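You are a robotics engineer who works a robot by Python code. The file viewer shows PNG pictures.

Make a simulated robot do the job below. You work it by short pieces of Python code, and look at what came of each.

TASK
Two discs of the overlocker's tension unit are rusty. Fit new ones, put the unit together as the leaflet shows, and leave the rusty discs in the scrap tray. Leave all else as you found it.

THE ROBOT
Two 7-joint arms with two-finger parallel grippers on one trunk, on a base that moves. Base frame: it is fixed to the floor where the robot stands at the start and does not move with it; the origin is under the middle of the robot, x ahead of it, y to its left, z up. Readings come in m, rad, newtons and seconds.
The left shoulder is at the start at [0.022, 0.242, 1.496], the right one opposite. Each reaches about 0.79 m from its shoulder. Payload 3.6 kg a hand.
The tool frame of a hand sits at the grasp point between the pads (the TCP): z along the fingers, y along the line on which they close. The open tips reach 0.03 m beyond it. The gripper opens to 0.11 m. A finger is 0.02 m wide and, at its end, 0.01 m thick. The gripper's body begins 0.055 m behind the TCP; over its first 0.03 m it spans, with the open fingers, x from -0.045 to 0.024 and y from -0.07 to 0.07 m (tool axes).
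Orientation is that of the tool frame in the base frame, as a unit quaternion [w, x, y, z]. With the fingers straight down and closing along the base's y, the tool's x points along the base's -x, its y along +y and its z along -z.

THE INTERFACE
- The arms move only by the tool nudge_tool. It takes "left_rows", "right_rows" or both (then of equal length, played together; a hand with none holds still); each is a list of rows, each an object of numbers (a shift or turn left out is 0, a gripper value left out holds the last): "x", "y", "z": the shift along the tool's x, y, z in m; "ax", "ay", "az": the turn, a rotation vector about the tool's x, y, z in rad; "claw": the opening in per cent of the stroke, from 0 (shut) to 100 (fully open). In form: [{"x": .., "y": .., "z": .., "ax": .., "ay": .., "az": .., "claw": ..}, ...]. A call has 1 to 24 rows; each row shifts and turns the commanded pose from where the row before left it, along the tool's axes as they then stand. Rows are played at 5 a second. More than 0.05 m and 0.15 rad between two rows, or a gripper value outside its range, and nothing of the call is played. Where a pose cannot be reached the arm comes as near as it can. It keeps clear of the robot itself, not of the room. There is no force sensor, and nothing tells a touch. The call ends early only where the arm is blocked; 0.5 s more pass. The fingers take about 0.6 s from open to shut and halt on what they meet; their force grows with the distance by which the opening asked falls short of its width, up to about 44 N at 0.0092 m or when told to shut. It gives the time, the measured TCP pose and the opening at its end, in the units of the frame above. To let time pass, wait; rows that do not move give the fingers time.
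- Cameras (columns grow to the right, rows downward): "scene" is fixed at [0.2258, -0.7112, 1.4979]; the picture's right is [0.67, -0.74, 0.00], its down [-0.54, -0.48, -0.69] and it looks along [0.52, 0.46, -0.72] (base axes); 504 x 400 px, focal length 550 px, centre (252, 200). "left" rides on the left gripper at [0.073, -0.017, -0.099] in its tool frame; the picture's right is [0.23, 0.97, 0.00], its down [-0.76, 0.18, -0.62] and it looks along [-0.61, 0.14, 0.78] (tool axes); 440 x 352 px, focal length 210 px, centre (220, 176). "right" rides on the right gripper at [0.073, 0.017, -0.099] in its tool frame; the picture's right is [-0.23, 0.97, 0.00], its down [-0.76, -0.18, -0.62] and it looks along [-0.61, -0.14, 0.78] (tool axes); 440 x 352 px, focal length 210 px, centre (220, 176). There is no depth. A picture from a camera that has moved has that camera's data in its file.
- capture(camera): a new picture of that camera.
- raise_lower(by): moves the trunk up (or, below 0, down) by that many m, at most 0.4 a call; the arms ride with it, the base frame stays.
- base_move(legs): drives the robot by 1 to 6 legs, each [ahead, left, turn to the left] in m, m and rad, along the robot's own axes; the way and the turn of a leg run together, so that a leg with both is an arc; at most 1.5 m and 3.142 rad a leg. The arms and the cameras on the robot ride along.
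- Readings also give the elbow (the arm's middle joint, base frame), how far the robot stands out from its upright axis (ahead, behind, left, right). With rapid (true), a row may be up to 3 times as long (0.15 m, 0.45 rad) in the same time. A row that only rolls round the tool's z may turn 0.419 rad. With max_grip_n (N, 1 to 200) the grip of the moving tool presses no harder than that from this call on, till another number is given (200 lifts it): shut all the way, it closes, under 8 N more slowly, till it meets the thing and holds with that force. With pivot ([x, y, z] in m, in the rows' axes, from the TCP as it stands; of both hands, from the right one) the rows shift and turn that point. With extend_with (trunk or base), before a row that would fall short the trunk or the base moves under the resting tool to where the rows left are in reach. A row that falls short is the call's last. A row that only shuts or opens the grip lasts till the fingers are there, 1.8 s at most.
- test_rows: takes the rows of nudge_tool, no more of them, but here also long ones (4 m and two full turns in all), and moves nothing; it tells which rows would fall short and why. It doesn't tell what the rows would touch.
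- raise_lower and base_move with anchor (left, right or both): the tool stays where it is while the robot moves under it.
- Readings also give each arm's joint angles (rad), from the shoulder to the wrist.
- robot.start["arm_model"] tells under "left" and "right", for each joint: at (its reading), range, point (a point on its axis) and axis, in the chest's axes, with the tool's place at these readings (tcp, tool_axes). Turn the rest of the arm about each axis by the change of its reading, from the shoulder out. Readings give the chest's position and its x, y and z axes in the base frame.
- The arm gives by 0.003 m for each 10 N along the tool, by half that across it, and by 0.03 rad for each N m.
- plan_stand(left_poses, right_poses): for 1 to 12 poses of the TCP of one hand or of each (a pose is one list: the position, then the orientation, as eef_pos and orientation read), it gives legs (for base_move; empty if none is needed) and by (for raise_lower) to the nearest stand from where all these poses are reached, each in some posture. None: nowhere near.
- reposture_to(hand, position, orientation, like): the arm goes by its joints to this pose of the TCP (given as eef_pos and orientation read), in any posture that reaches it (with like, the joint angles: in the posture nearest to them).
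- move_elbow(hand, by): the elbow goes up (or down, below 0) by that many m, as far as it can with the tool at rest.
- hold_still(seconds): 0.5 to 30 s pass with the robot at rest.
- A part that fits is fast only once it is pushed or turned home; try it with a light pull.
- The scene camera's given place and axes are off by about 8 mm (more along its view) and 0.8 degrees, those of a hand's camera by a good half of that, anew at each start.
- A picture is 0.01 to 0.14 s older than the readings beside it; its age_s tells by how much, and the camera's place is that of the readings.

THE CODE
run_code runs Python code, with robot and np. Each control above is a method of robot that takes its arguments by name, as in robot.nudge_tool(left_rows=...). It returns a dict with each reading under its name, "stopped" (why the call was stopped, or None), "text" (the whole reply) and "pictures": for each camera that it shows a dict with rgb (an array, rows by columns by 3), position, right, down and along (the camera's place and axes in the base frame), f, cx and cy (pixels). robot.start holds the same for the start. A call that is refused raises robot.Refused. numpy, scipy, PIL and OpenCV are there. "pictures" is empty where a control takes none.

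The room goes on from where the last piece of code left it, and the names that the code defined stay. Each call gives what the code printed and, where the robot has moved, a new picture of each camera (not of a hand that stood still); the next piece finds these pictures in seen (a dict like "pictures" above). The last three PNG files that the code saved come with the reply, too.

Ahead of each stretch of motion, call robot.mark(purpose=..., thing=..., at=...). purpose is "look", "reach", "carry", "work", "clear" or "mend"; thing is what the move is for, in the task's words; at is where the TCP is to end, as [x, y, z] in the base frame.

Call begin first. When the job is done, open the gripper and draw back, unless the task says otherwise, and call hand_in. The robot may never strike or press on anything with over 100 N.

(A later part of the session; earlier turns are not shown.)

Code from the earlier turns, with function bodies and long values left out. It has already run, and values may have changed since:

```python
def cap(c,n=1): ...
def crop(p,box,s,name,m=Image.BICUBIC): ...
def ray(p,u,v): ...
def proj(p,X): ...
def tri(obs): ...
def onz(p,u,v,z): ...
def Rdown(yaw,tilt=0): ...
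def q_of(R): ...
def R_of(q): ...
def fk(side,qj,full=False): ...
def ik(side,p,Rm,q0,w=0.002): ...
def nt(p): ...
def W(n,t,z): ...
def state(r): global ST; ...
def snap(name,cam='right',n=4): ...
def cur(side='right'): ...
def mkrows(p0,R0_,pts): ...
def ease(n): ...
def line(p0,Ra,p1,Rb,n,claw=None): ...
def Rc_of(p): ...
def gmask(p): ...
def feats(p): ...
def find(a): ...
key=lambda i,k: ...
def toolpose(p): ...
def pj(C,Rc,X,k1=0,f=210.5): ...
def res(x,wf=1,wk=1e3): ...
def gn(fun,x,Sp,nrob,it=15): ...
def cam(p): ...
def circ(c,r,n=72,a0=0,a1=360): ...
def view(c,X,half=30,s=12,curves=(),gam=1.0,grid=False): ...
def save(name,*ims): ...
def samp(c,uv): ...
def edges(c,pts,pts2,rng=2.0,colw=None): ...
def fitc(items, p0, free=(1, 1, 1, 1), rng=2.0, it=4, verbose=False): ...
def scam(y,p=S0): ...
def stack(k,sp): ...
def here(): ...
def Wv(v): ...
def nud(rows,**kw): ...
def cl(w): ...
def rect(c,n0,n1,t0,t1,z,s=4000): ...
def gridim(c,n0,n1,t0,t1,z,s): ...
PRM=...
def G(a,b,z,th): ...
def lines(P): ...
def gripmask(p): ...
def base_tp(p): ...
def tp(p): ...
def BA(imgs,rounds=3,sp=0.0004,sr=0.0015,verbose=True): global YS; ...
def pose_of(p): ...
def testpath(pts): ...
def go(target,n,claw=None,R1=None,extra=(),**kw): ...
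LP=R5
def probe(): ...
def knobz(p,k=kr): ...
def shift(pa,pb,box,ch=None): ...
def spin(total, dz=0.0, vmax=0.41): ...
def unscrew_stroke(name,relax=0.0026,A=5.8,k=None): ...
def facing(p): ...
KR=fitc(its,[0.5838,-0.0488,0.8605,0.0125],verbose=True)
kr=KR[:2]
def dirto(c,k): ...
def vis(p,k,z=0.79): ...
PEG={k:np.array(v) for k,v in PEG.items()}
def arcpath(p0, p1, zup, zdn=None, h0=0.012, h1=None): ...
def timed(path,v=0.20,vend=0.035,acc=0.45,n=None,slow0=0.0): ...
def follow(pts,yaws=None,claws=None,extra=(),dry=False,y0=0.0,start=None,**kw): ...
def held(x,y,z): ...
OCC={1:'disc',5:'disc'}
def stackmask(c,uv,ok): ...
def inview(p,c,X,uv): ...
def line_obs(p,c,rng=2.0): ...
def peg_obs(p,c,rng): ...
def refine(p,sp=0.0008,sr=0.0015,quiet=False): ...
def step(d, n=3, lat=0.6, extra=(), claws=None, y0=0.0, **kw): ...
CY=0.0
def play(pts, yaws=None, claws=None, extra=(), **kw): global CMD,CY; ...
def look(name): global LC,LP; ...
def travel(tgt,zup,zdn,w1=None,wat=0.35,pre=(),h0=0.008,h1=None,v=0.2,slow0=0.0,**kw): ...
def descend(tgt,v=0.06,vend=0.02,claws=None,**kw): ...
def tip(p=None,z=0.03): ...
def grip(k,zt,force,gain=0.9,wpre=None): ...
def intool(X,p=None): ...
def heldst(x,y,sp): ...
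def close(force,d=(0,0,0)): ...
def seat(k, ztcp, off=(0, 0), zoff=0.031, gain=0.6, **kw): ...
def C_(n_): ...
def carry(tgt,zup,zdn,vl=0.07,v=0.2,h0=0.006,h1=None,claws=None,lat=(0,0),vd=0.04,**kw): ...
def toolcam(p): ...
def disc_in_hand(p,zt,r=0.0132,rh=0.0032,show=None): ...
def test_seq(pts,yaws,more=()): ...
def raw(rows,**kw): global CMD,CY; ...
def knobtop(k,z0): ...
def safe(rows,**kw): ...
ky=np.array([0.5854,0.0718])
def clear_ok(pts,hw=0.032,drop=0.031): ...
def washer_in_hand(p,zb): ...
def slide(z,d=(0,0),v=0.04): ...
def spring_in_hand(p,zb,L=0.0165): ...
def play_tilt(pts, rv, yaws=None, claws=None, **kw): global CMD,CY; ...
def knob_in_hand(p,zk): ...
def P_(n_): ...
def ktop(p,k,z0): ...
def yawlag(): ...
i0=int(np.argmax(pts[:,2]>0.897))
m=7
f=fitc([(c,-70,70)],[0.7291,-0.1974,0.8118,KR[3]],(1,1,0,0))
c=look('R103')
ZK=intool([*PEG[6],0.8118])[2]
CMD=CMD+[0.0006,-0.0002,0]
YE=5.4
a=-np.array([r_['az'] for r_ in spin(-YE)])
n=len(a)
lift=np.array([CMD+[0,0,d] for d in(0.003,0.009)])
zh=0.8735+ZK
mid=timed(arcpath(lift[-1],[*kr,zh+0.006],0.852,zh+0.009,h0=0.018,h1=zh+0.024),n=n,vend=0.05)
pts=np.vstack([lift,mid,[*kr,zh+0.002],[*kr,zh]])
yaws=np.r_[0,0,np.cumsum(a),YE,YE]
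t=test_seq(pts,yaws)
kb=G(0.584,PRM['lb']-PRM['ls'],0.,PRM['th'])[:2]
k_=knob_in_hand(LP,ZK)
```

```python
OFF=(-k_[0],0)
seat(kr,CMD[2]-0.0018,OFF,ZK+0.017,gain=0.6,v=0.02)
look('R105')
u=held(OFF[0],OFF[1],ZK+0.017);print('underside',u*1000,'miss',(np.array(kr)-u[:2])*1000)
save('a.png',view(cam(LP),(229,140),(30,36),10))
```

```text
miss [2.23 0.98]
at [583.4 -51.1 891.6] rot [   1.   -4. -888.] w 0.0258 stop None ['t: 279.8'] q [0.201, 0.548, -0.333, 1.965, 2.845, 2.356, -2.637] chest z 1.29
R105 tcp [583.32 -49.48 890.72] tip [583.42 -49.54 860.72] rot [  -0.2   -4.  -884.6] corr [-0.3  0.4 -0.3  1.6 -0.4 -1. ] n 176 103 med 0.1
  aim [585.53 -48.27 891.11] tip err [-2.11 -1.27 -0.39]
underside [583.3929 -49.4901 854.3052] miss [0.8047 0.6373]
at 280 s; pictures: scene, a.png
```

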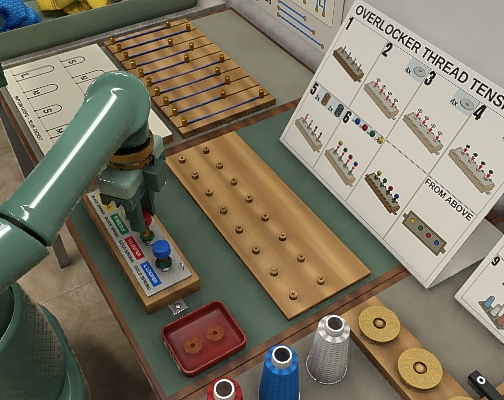

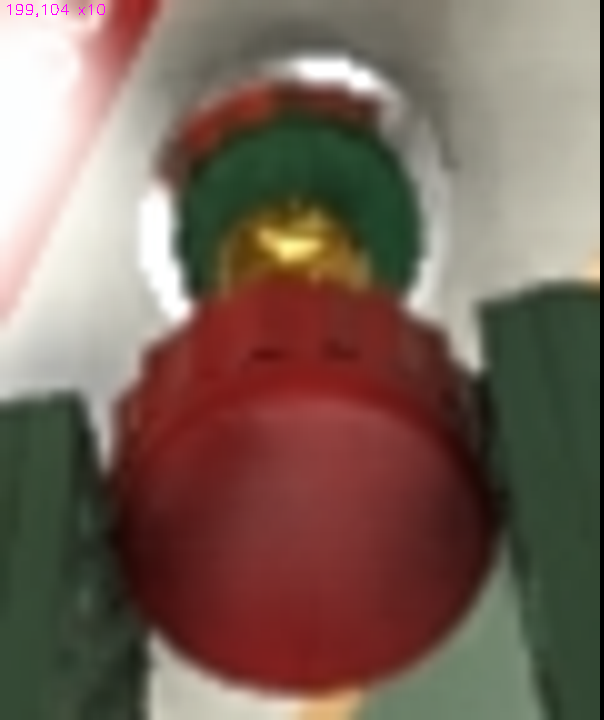

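```python
seat(kr,CMD[2]-0.0035,OFF,ZK+0.017,gain=0.7,v=0.02)
look('R106')
u=held(OFF[0],OFF[1],ZK+0.017);print('underside',u*1000,'miss',(np.array(kr)-u[:2])*1000)
print(ktop(LP,kr,u[2]+0.017))
save('a.png',view(cam(LP),(229,140),(30,36),10))
```

```text
miss [0.8  0.64]
at [583.6 -49.2 889.2] rot [  -1.   -6. -886.] w 0.0258 stop None ['t: 280.5'] q [0.202, 0.541, -0.339, 1.96, 2.838, 2.351, -2.634] chest z 1.2901
R106 tcp [583.9  -48.07 888.96] tip [584.05 -48.21 858.96] rot [  -1.9   -6.6 -886.4] corr [-0.1  0.1 -0.   0.1  0.2 -0.5] n 181 99 med 0.1
  aim [586.1  -47.82 887.61] tip err [-2.05 -0.38  1.35]
underside [584.0302 -48.1745 852.5465] miss [ 0.1675 -0.6783]
(np.float64(868.69), np.float64(853.56))
at 280 s; pictures: scene, a.png
```

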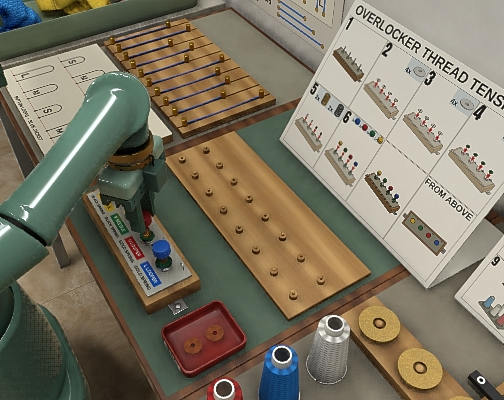

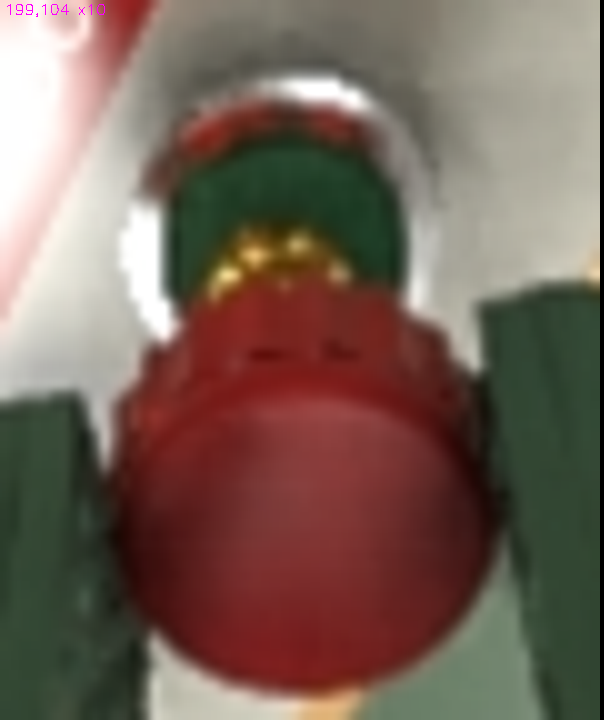

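```python
robot.mark(purpose="work",thing="red knob: press onto the thread and screw home",at=W(kr[0],kr[1],0.880).tolist())
descend(CMD+[0,-0.0003,-0.0050],v=0.015,vend=0.01)
look('R107')
u=held(OFF[0],OFF[1],ZK+0.017);print('underside',u*1000,'miss',(np.array(kr)-u[:2])*1000)
print(ktop(LP,kr,u[2]+0.017))
save('a.png',view(cam(LP),(229,140),(30,36),10))
```

```text
at [583.9 -49.2 884.2] rot [  -4.   -5. -888.] w 0.0258 stop None ['t: 281.1'] q [0.197, 0.532, -0.335, 1.944, 2.836, 2.334, -2.634] chest z 1.2899
R107 tcp [584.56 -49.07 883.27] tip [584.65 -49.27 853.27] rot [  -4.9   -5.9 -887.1] corr [-0.5 -0.6  0.2 -0.3  0.5  0. ] n 179 87 med 0.1
  aim [586.1  -48.12 882.61] tip err [-1.45 -1.15  0.66]
underside [584.6213 -49.255  846.8572] miss [-0.4237  0.4022]
(np.float64(864.74), np.float64(849.39))
at 281 s; pictures: scene, right, a.png
```

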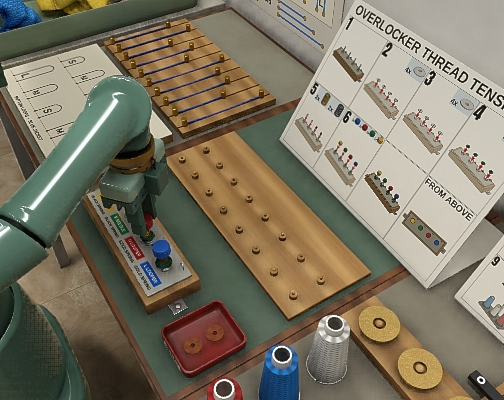

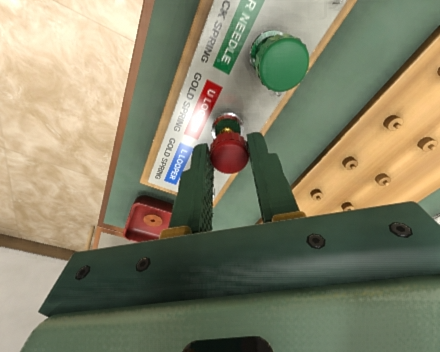

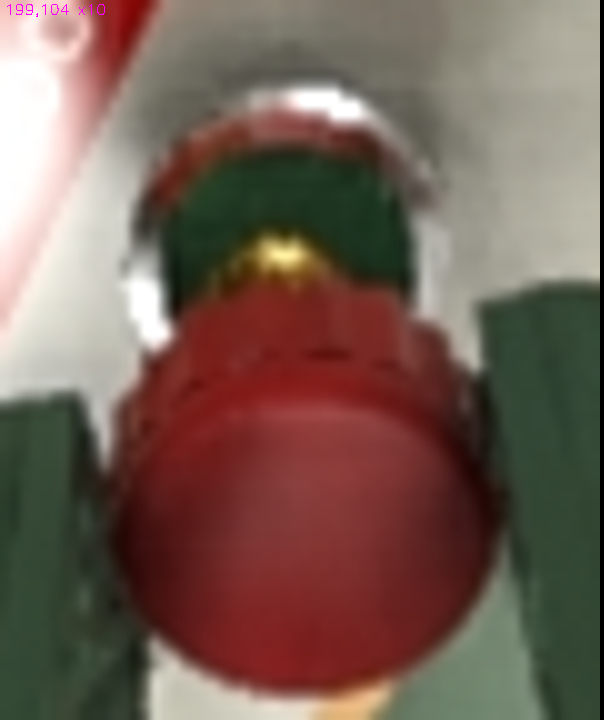

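```python
rows=spin(5.9,0.001)
rows[0]['z']+=0.0008
safe(rows)
TURN=5.9
look('R108')
u=held(OFF[0],OFF[1],ZK+0.017);print('underside',u*1000,'miss',(np.array(kr)-u[:2])*1000)
print(ktop(LP,kr,u[2]+0.017),yawlag(),CY)
save('a.png',view(cam(LP),(229,140),(30,36),10))
```

```text
at [583.6 -49.9 883.3] rot [  -3.   -5. -495.] w 0.0254 stop None ['t: 284.9'] q [0.148, -0.106, 0.188, 1.943, 1.911, 2.641, 2.306] chest z 1.2897
R108 tcp [584.63 -48.86 882.17] tip [584.72 -48.96 852.17] rot [  -2.4   -3.4 -494.4] corr [-0.1 -0.7 -0.8 -1.   1.4  1.5] n 211 79 med 0.1
  aim [586.1  -48.12 880.81] tip err [-1.38 -0.84  1.35]
underside [584.6652 -48.9406 845.7544] miss [-0.4676  0.0878]
(np.float64(863.78), np.float64(848.92)) 5.581143307490599 -0.5000000000000003
at 285 s; pictures: scene, right, a.png
```

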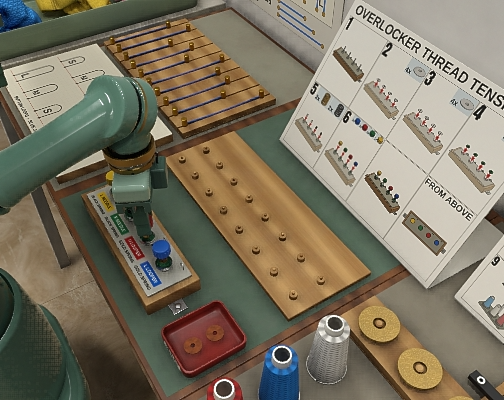

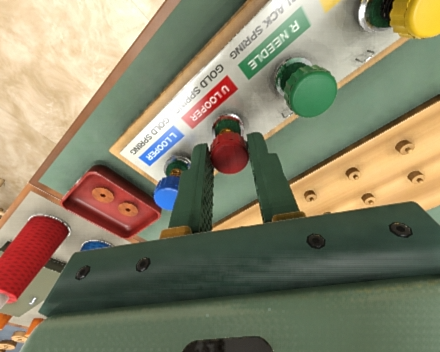

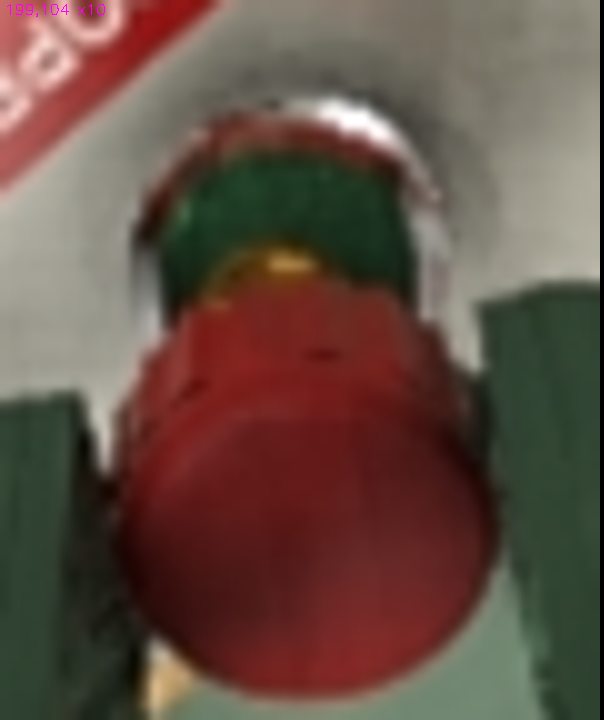

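```python
safe([dict(claw=cl(0.035))]+spin(-5.9)+[dict(claw=0)],max_grip_n=30)
look('R109a')
print(ktop(LP,kr,0.8637))
safe(spin(5.9,0.001));TURN+=5.9
look('R109')
print(ktop(LP,kr,0.8627),yawlag(),CY,TURN)
save('a.png',view(cam(P_('R109a')),(229,140),(30,36),8),view(cam(LP),(229,140),(30,36),8))
```

```text
at [583.3 -49.3 880.8] rot [  -2.   -2. -879.] w 0.0257 stop None ['t: 289.6'] q [0.187, 0.518, -0.323, 1.937, 2.831, 2.332, -2.656] chest z 1.2912
R109a tcp [583.3  -47.67 880.79] tip [583.29 -47.66 850.79] rot [   0.3    0.4 -877.8] corr [-0.2  0.6  0.1  0.1 -0.1  1.5] n 167 80 med 0.1
  aim [586.1  -48.12 880.81] tip err [-2.81  0.47 -0.02]
(np.float64(863.76), np.float64(848.51))
at [583.1 -49.6 879.8] rot [  -2.    2. -502.] w 0.0256 stop None ['t: 293.4'] q [0.147, -0.105, 0.185, 1.932, 1.916, 2.637, 2.32] chest z 1.2907
R109 tcp [583.19 -47.97 879.93] tip [583.04 -48.04 849.93] rot [  -3.2    4.2 -500. ] corr [-0.4 -0.3 -0.6 -0.1 -0.2  3.2] n 208 70 med 0.1
  aim [586.1  -48.12 879.81] tip err [-3.05  0.09  0.12]
(np.float64(862.79), np.float64(848.33)) -0.011618277054648019 -0.5000000000000003 11.8
at 293 s; pictures: scene, a.png
```

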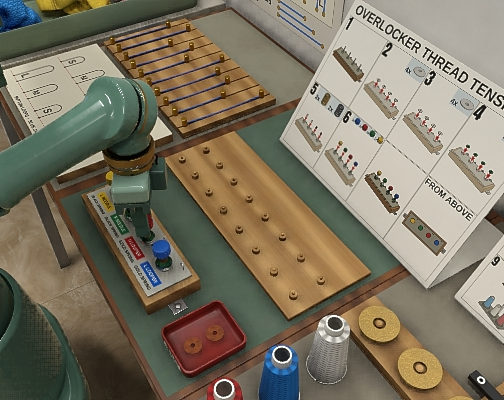

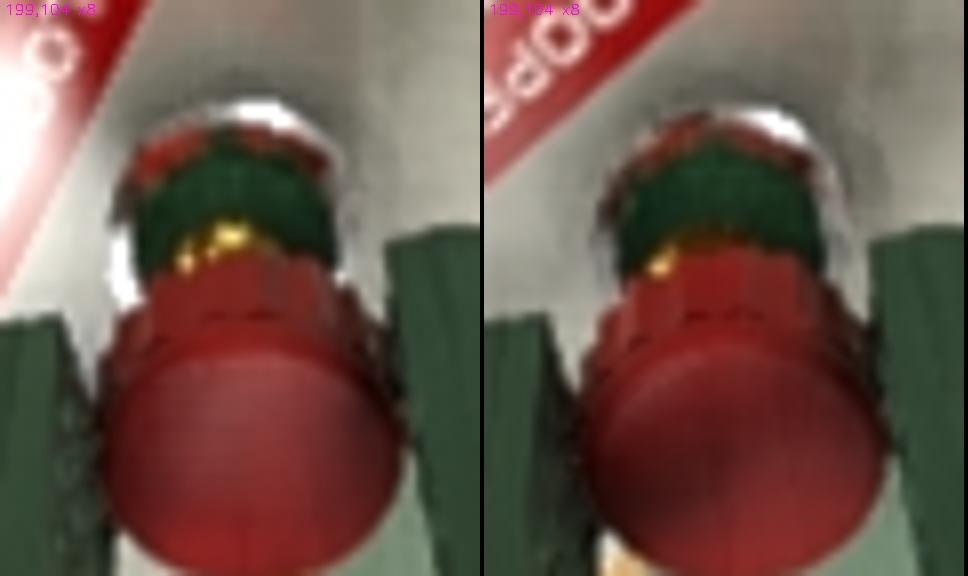

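```python
for i,nm in enumerate(('R110','R111')):
    safe([dict(claw=cl(0.035))]+spin(-5.9)+[dict(claw=0)],max_grip_n=30)
    look(nm+'a')
    safe(spin(5.9,0.001));TURN+=5.9
    look(nm)
    kt=ktop(LP,kr,0.8618-0.001*i);print(kt,yawlag(),CY,TURN)
    if abs(yawlag())>25: break
save('a.png',*[view(cam(P_(n)),(229,150),(24,26),7) for n in ('R110a','R110','R111a','R111')])
```

```text
at [583.2 -48.5 878.7] rot [  -6.   -1. -883.] w 0.0255 stop None ['t: 298.6'] q [0.18, 0.487, -0.3, 1.93, 2.777, 2.358, -2.697] chest z 1.2908
R110a tcp [583.59 -47.76 878.11] tip [583.51 -47.93 848.11] rot [  -6.6   -0.2 -886.3] corr [-1.   0.6  0.3 -0.1  0.9  1.4] n 169 78 med 0.1
  aim [586.1  -48.12 879.81] tip err [-2.58  0.19 -1.7 ]
at [583.5 -50.3 877.7] rot [  -2.    2. -497.] w 0.0255 stop None ['t: 302.4'] q [0.143, -0.099, 0.182, 1.925, 1.943, 2.613, 2.342] chest z 1.2912
R110 tcp [583.48 -48.16 877.37] tip [583.35 -48.25 847.37] rot [  -3.9    3.5 -497.1] corr [-1.   0.  -1.5  0.2  0.   0.3] n 208 69 med 0.1
  aim [586.1  -48.12 878.81] tip err [-2.74 -0.12 -1.44]
(np.float64(861.9), np.float64(848.2)) 2.8498907503786697 -0.5000000000000003 17.700000000000003
at [584.5 -49.7 877.3] rot [  -2.    2. -881.] w 0.0258 stop None ['t: 307.8'] q [0.182, 0.497, -0.311, 1.927, 2.8, 2.34, -2.681] chest z 1.2907
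R111a tcp [583.39 -47.57 876.71] tip [583.26 -47.64 846.71] rot [  -4.2    3.  -880.7] corr [-0.7 -0.8 -0.2 -0.8  0.9 -0.5] n 162 78 med 0.1
  aim [586.1  -48.12 878.81] tip err [-2.84  0.48 -2.1 ]
at [583.6 -50.4 876.8] rot [  -5.    3. -508.] w 0.0258 stop None ['t: 311.6'] q [0.141, -0.096, 0.176, 1.923, 1.955, 2.604, 2.365] chest z 1.291
R111 tcp [583.45 -48.08 875.99] tip [583.34 -48.18 845.99] rot [  -4.1    2.7 -507.1] corr [-0.4 -0.2 -1.3  0.5  1.1  1.5] n 205 69 med 0.1
  aim [586.1  -48.12 877.81] tip err [-2.75 -0.06 -1.82]
(np.float64(860.94), np.float64(846.74)) -7.084451358038368 -0.5000000000000003 23.6
at 312 s; pictures: scene, right, a.png
```

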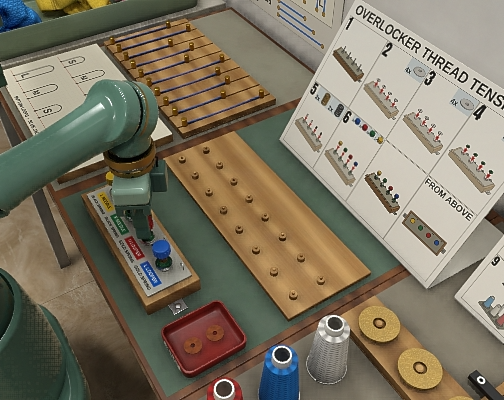

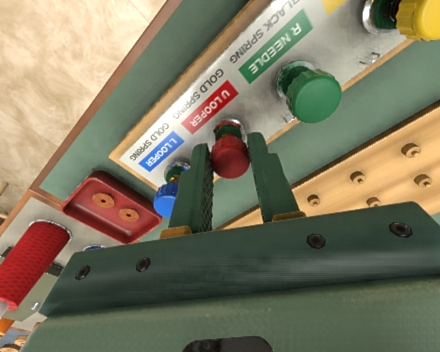

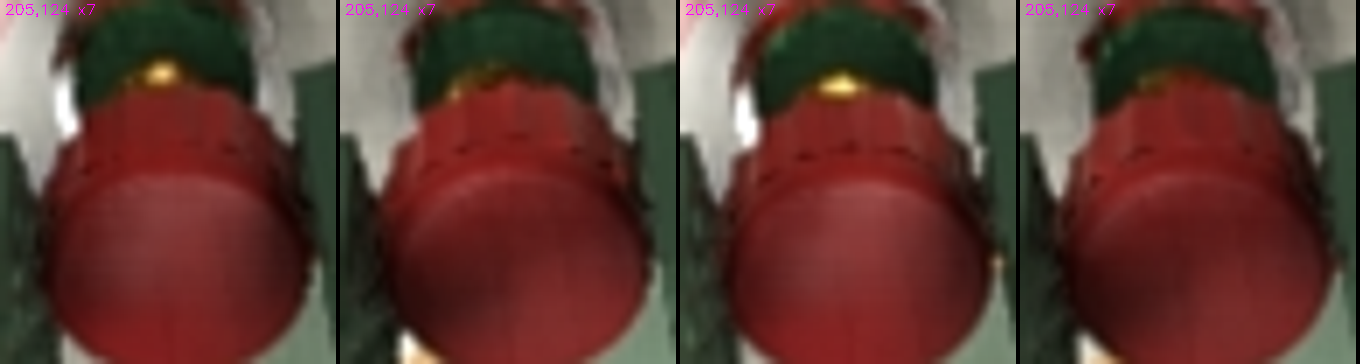

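```python
safe([dict(claw=cl(0.035))]+spin(-3.4)+[dict(claw=0)],max_grip_n=22)
look('R112a')
safe(spin(2.7,0.0003));TURN+=2.7
look('R112')
print(ktop(LP,kr,0.8607),yawlag(),CY,TURN)
save('a.png',*[view(cam(P_(n)),(229,150),(24,26),13) for n in ('R112a','R112')])
```

```text
at [584.1 -50.7 877.1] rot [  -1.    9. 2903.] w 0.026 stop None ['t: 315.4'] q [0.147, 0.386, -0.208, 1.925, 2.616, 2.435, -0.363] chest z 1.291
R112a tcp [584.32 -48.77 876.36] tip [584.37 -48.96 846.36] rot [  -3.6    8.8 2900.6] corr [ 0.2  1.2 -0.3 -0.8 -1.8 -0. ] n 166 0 med 0.15
  aim [586.1  -48.12 877.81] tip err [-1.73 -0.84 -1.45]
at [583.7 -48.7 876.8] rot [ -6.  -1. 199.] w 0.0258 stop None ['t: 317.8'] q [0.138, -0.086, 0.168, 1.925, 1.972, 2.595, 1.677] chest z 1.2907
R112 tcp [584.52 -48.58 875.83] tip [584.54 -48.75 845.83] rot [ -5.5   0.  202.3] corr [-0.1 -0.4  0.5  0.3 -1.5  2.4] n 238 50 med 0.1
  aim [586.1  -48.12 877.51] tip err [-1.56 -0.62 -1.68]
(np.float64(860.7), np.float64(846.68)) 2.261933389735571 0.19999999999999948 26.3
at 318 s; pictures: scene, right, a.png
```

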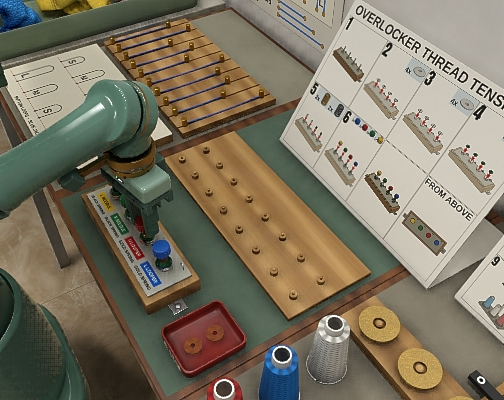

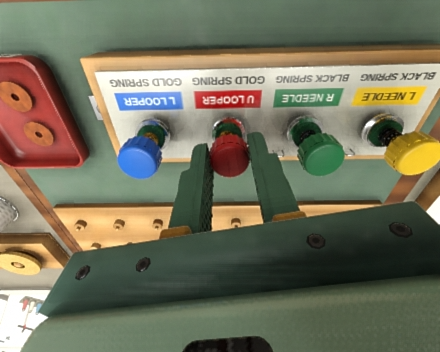

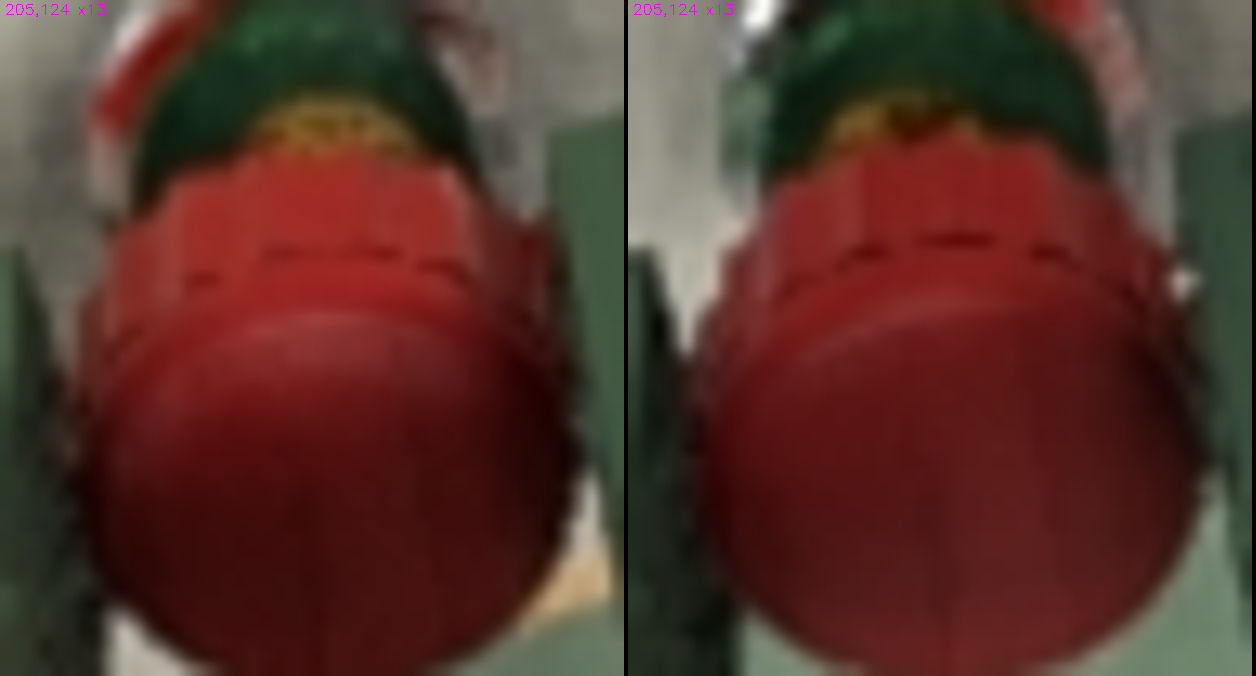

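```python
safe([dict(az=0.1),dict(az=0.1)]);TURN+=0.2
look('R113')
print(ktop(LP,kr,0.8607),yawlag(),CY,TURN)
save('a.png',*[view(cam(P_(n)),(229,150),(24,26),13) for n in ('R112','R113')])
```

```text
at [583.7 -48.8 876.7] rot [-6. -1.  2.] w 0.0259 stop None ['t: 318.5'] q [0.14, -0.087, 0.169, 1.923, 1.969, 2.597, 1.869] chest z 1.2905
R113 tcp [584.5  -48.65 875.69] tip [584.47 -48.78 845.69] rot [-4.6  1.2  3.6] corr [ 0.4  0.7 -1.2 -0.8 -1.3  2. ] n 252 29 med 0.1
  aim [586.1  -48.12 877.51] tip err [-1.63 -0.66 -1.82]
(np.float64(860.72), np.float64(846.85)) 3.5737078581603576 -5.273559366969494e-16 26.5
at 318 s; pictures: scene, right, a.png
```

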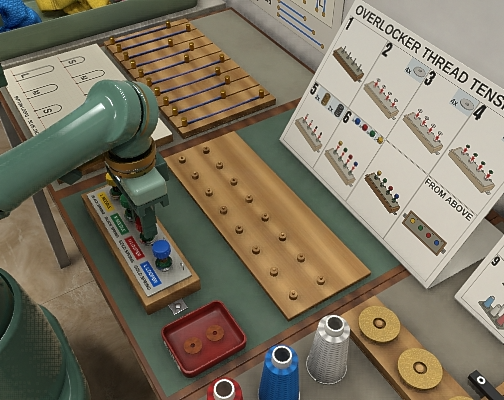

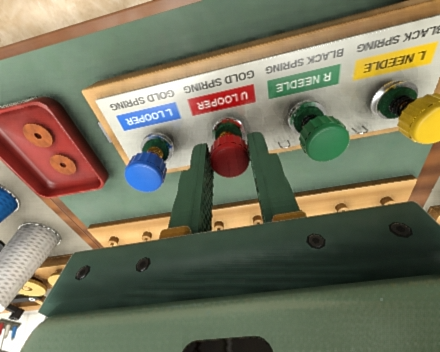

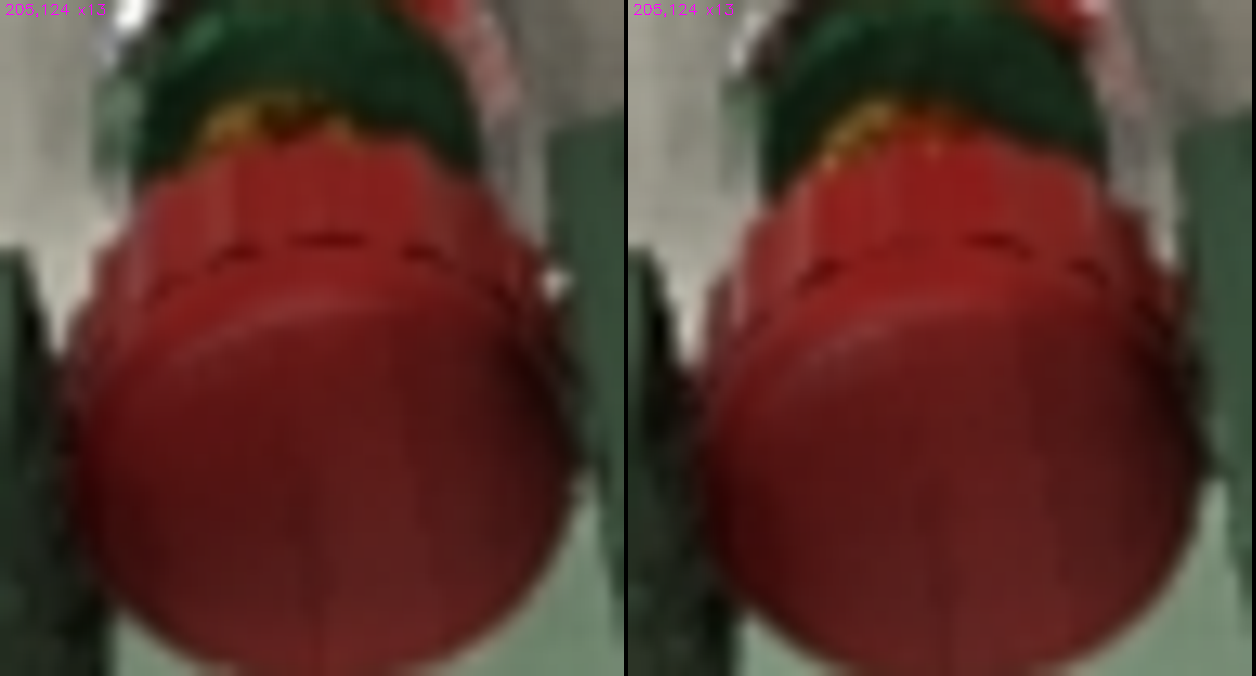

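```python
safe([dict(z=-0.0015),dict(z=-0.0015)])
look('R114')
print(ktop(LP,kr,0.8607))
# test the way out
print(CMD,CY)
for zt in (0.90,0.91,0.92,0.93,0.95):
    print(zt,robot.test_rows(right_rows=[dict(z=-(zt-CMD[2]))])['text'][:200])
save('a.png',*[view(cam(P_(n)),(229,150),(24,26),13) for n in ('R113','R114')])
```

```text
at [583.8 -48.9 876.7] rot [-5.  5.  0.] w 0.026 stop None ['t: 319.1'] q [0.14, -0.084, 0.168, 1.923, 1.96, 2.611, 1.866] chest z 1.2916
R114 tcp [584.58 -48.64 875.64] tip [584.42 -48.75 845.64] rot [-3.5  5.2 -1.8] corr [ 0.   0.9  0.   2.1 -0.1  1.3] n 254 28 med 0.1
  aim [586.1  -48.12 880.51] tip err [-1.67 -0.63 -4.87]
(np.float64(860.64), np.float64(846.17))
[ 0.5861 -0.0481  0.8805] -5.273559366969494e-16
0.9 every row is in reach
0.91 every row is in reach
0.92 every row is in reach
0.93 every row is in reach
0.95 every row is in reach
at 319 s; pictures: scene, a.png
```

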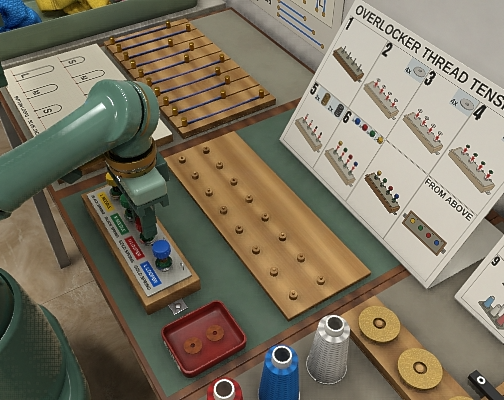

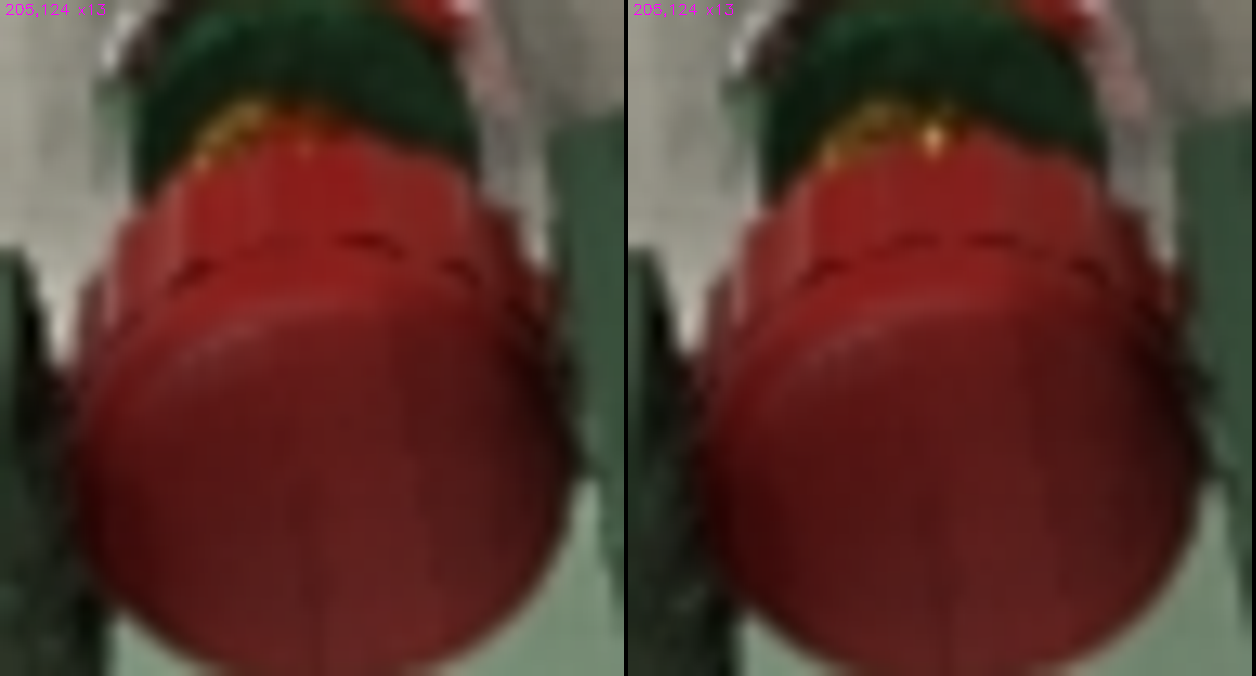

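```python
def outpath(tgt):
    p0=CMD.copy()
    P=[p0+[0,0,0.008],p0+[0,0,0.022],p0+[-0.002,0,0.038]]
    a=P[-1];tgt=np.array(tgt)
    for s,h in ((0.08,0.45),(0.25,0.72),(0.48,0.88),(0.72,0.96),(0.9,0.99),(1,1)):
        P.append(np.r_[a[:2]+(tgt[:2]-a[:2])*s,a[2]+(tgt[2]-a[2])*h])
    return np.array(P)
for tgt in ((0.47,-0.05,0.96),(0.48,-0.05,0.95),(0.48,-0.10,0.95),(0.48,-0.15,0.95),(0.49,-0.05,0.94),(0.50,-0.15,0.96),(0.50,-0.05,0.96)):
    P=outpath(tgt)
    print(tgt,test_seq(P,[0.0]*len(P)))
```

```text
(0.47, -0.05, 0.96) every row is in reach
(0.48, -0.05, 0.95) every row is in reach
(0.48, -0.1, 0.95) every row is in reach
(0.48, -0.15, 0.95) every row is in reach
(0.49, -0.05, 0.94) every row is in reach
(0.5, -0.15, 0.96) every row is in reach
(0.5, -0.05, 0.96) every row is in reach
at 319 s; pictures: scene
```

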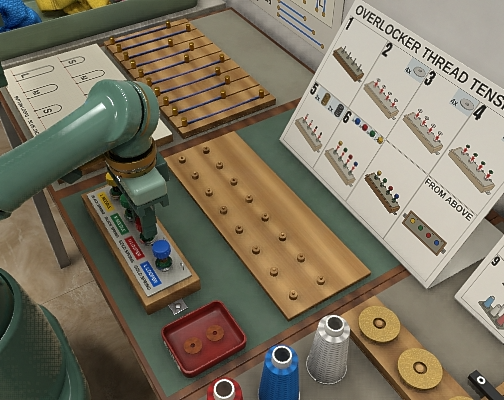

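```python
tgt=(0.47,-0.05,0.96)
robot.mark(purpose="clear",thing="tension unit: let go of the red knob and draw back",at=W(*tgt).tolist())
safe([dict(z=0.004),dict(claw=cl(0.040))])
P=outpath(tgt)
cls=[cl(0.040)]*2+list(np.linspace(cl(0.045),100,len(P)-2))
play(P,[0.0]*len(P),cls)
c=robot.capture(camera='right')['pictures']['right']['rgb']
s=robot.capture(camera='scene')['pictures']['scene']['rgb']
from PIL import Image
Image.fromarray(c).resize((1320,1056),Image.BICUBIC).save('a.png')
Image.fromarray(s[140:400,60:320]).resize((1040,1040),Image.BICUBIC).save('b.png')
Image.fromarray(s[0:300,270:504]).resize((936,1200),Image.BICUBIC).save('c.png')
```

```text
at [584.4 -47.8 875.4] rot [ 2.  0. -4.] w 0.0407 stop None ['t: 319.8'] q [0.14, -0.098, 0.18, 1.918, 1.976, 2.587, 1.874] chest z 1.2894
at [467.8 -48.9 961. ] rot [-3. -6. -4.] w 0.1096 stop None ['t: 322.1'] q [-0.099, 0.642, -0.155, 2.491, 2.532, 2.85, 2.531] chest z 1.2889
at 322 s; pictures: scene, right, a.png, b.png, c.png
```

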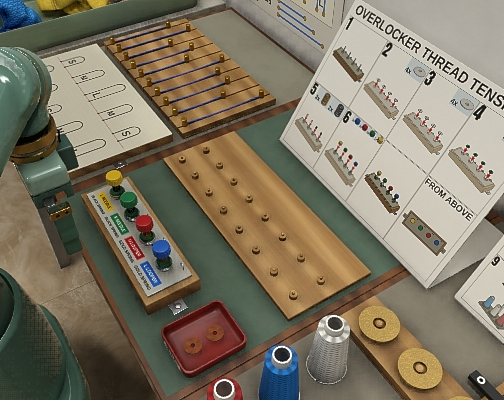

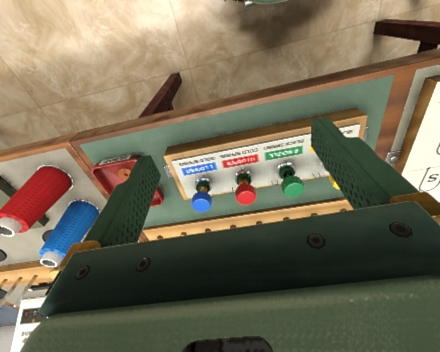

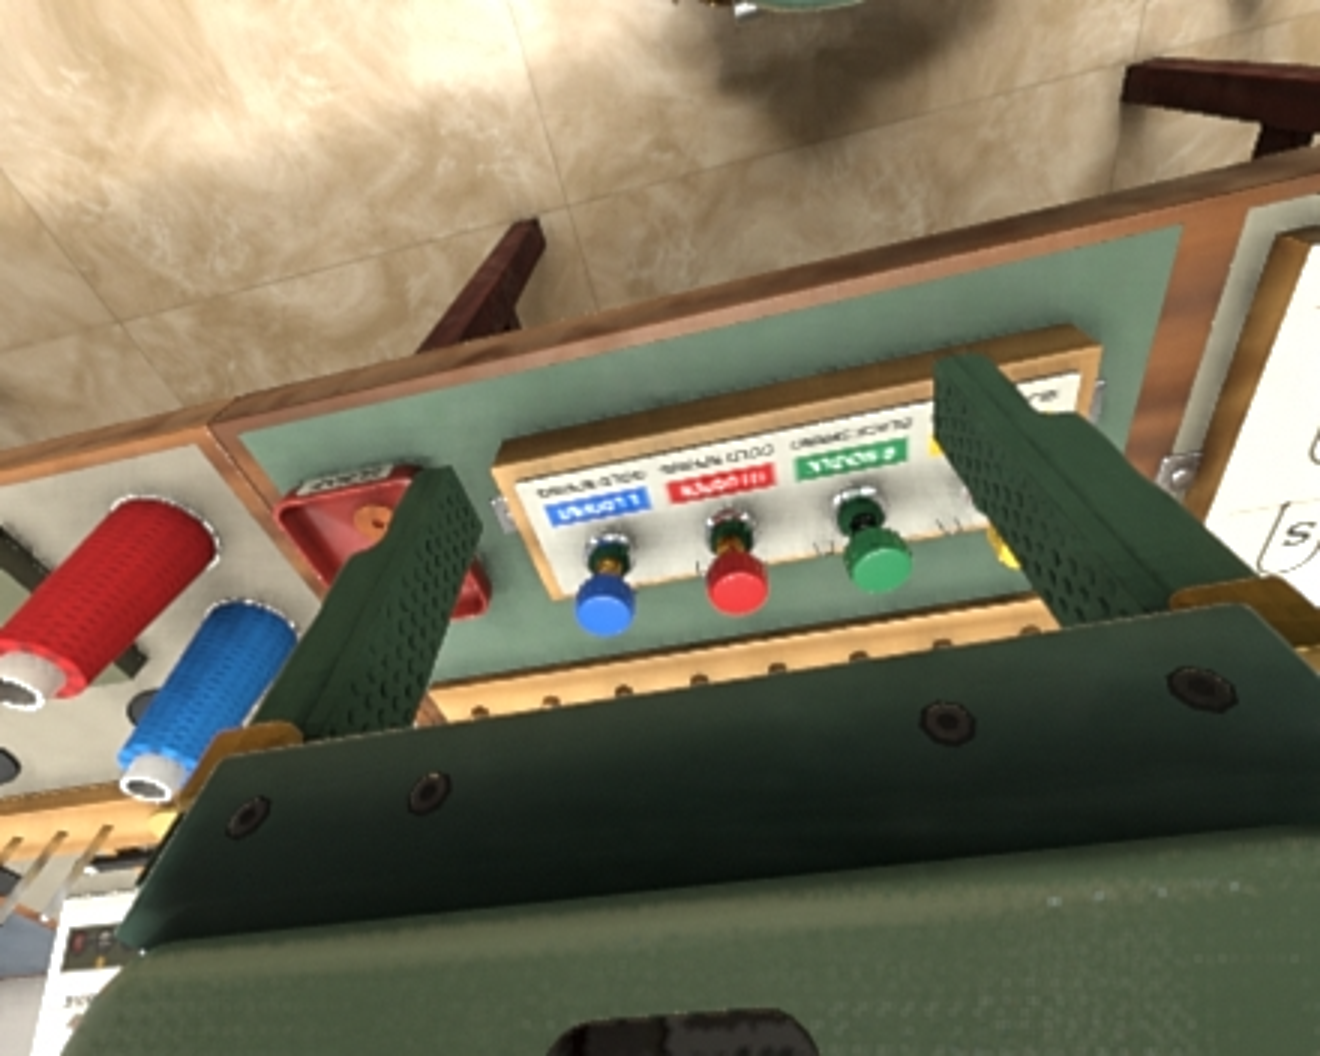

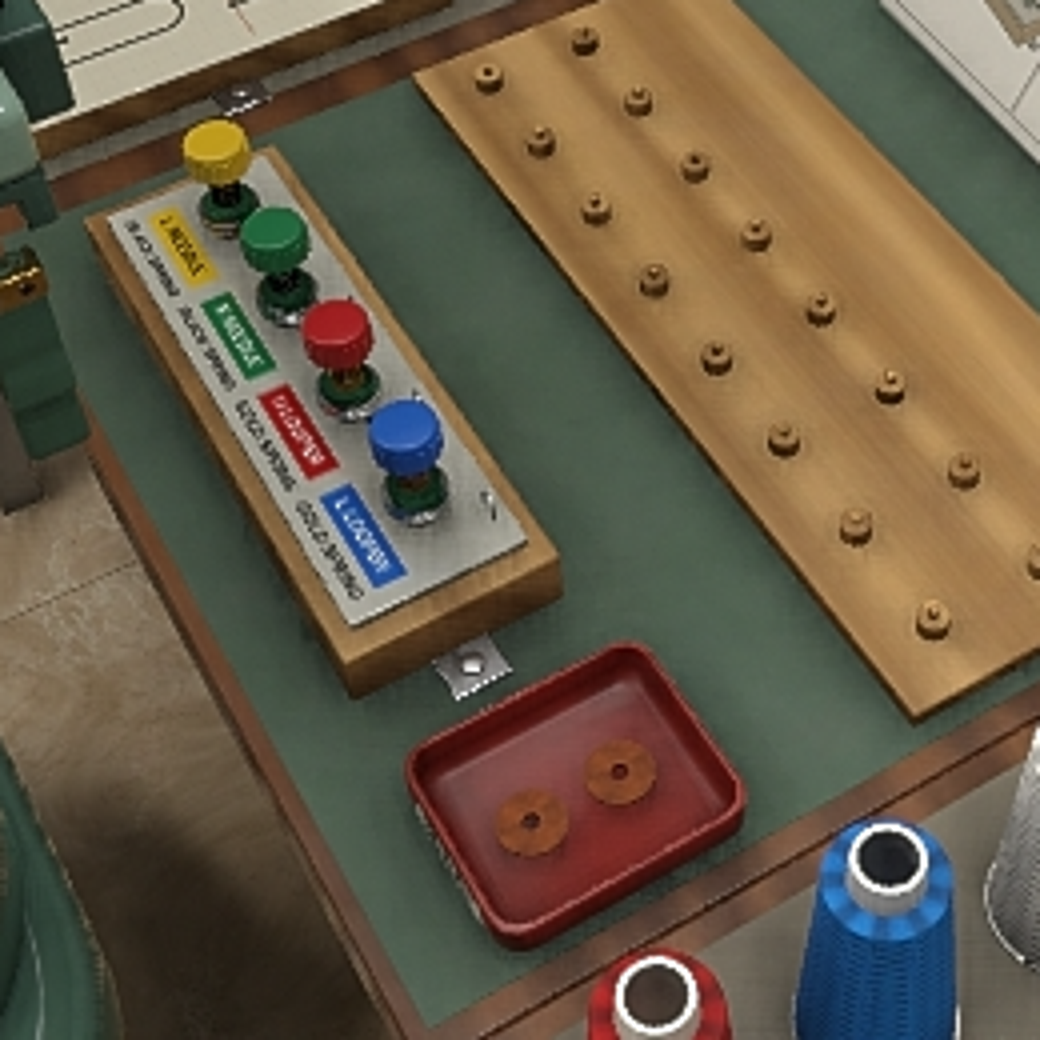

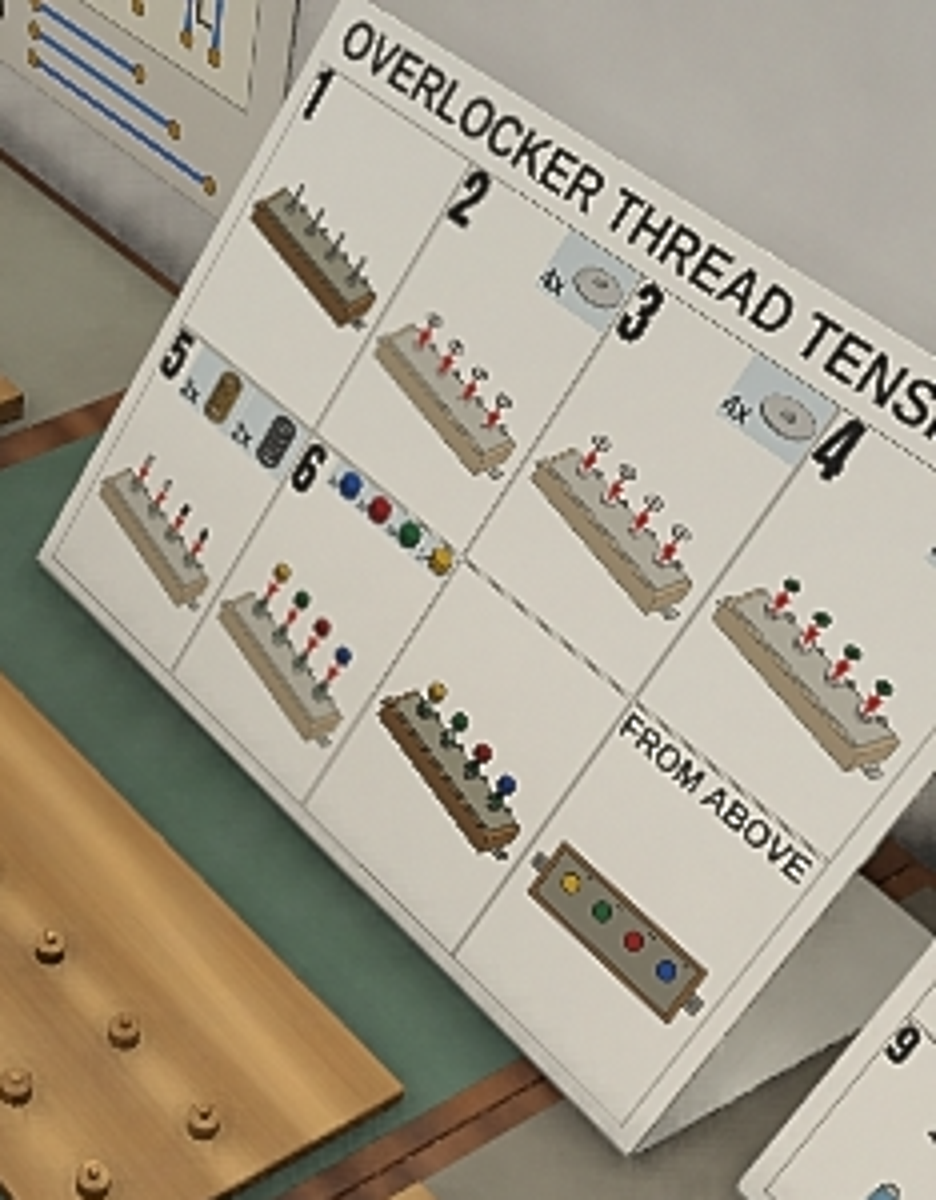

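```python
S=np.mean([robot.capture(camera='scene')['pictures']['scene']['rgb'].astype(float) for _ in range(8)],0).clip(0,255).astype(np.uint8)
S0=robot.start['pictures']['scene']['rgb']
Image.fromarray(np.hstack([S0,S])).resize((1764,700),Image.BICUBIC).save('a.png')
Image.fromarray(S[78:160,285:345]).resize((840,1148),Image.LANCZOS).save('b.png')
Image.fromarray(np.hstack([S0[160:280,90:190],S[160:280,90:190]])).resize((1600,960),Image.BICUBIC).save('c.png')
```

```text
at 322 s; pictures: a.png, b.png, c.png
```

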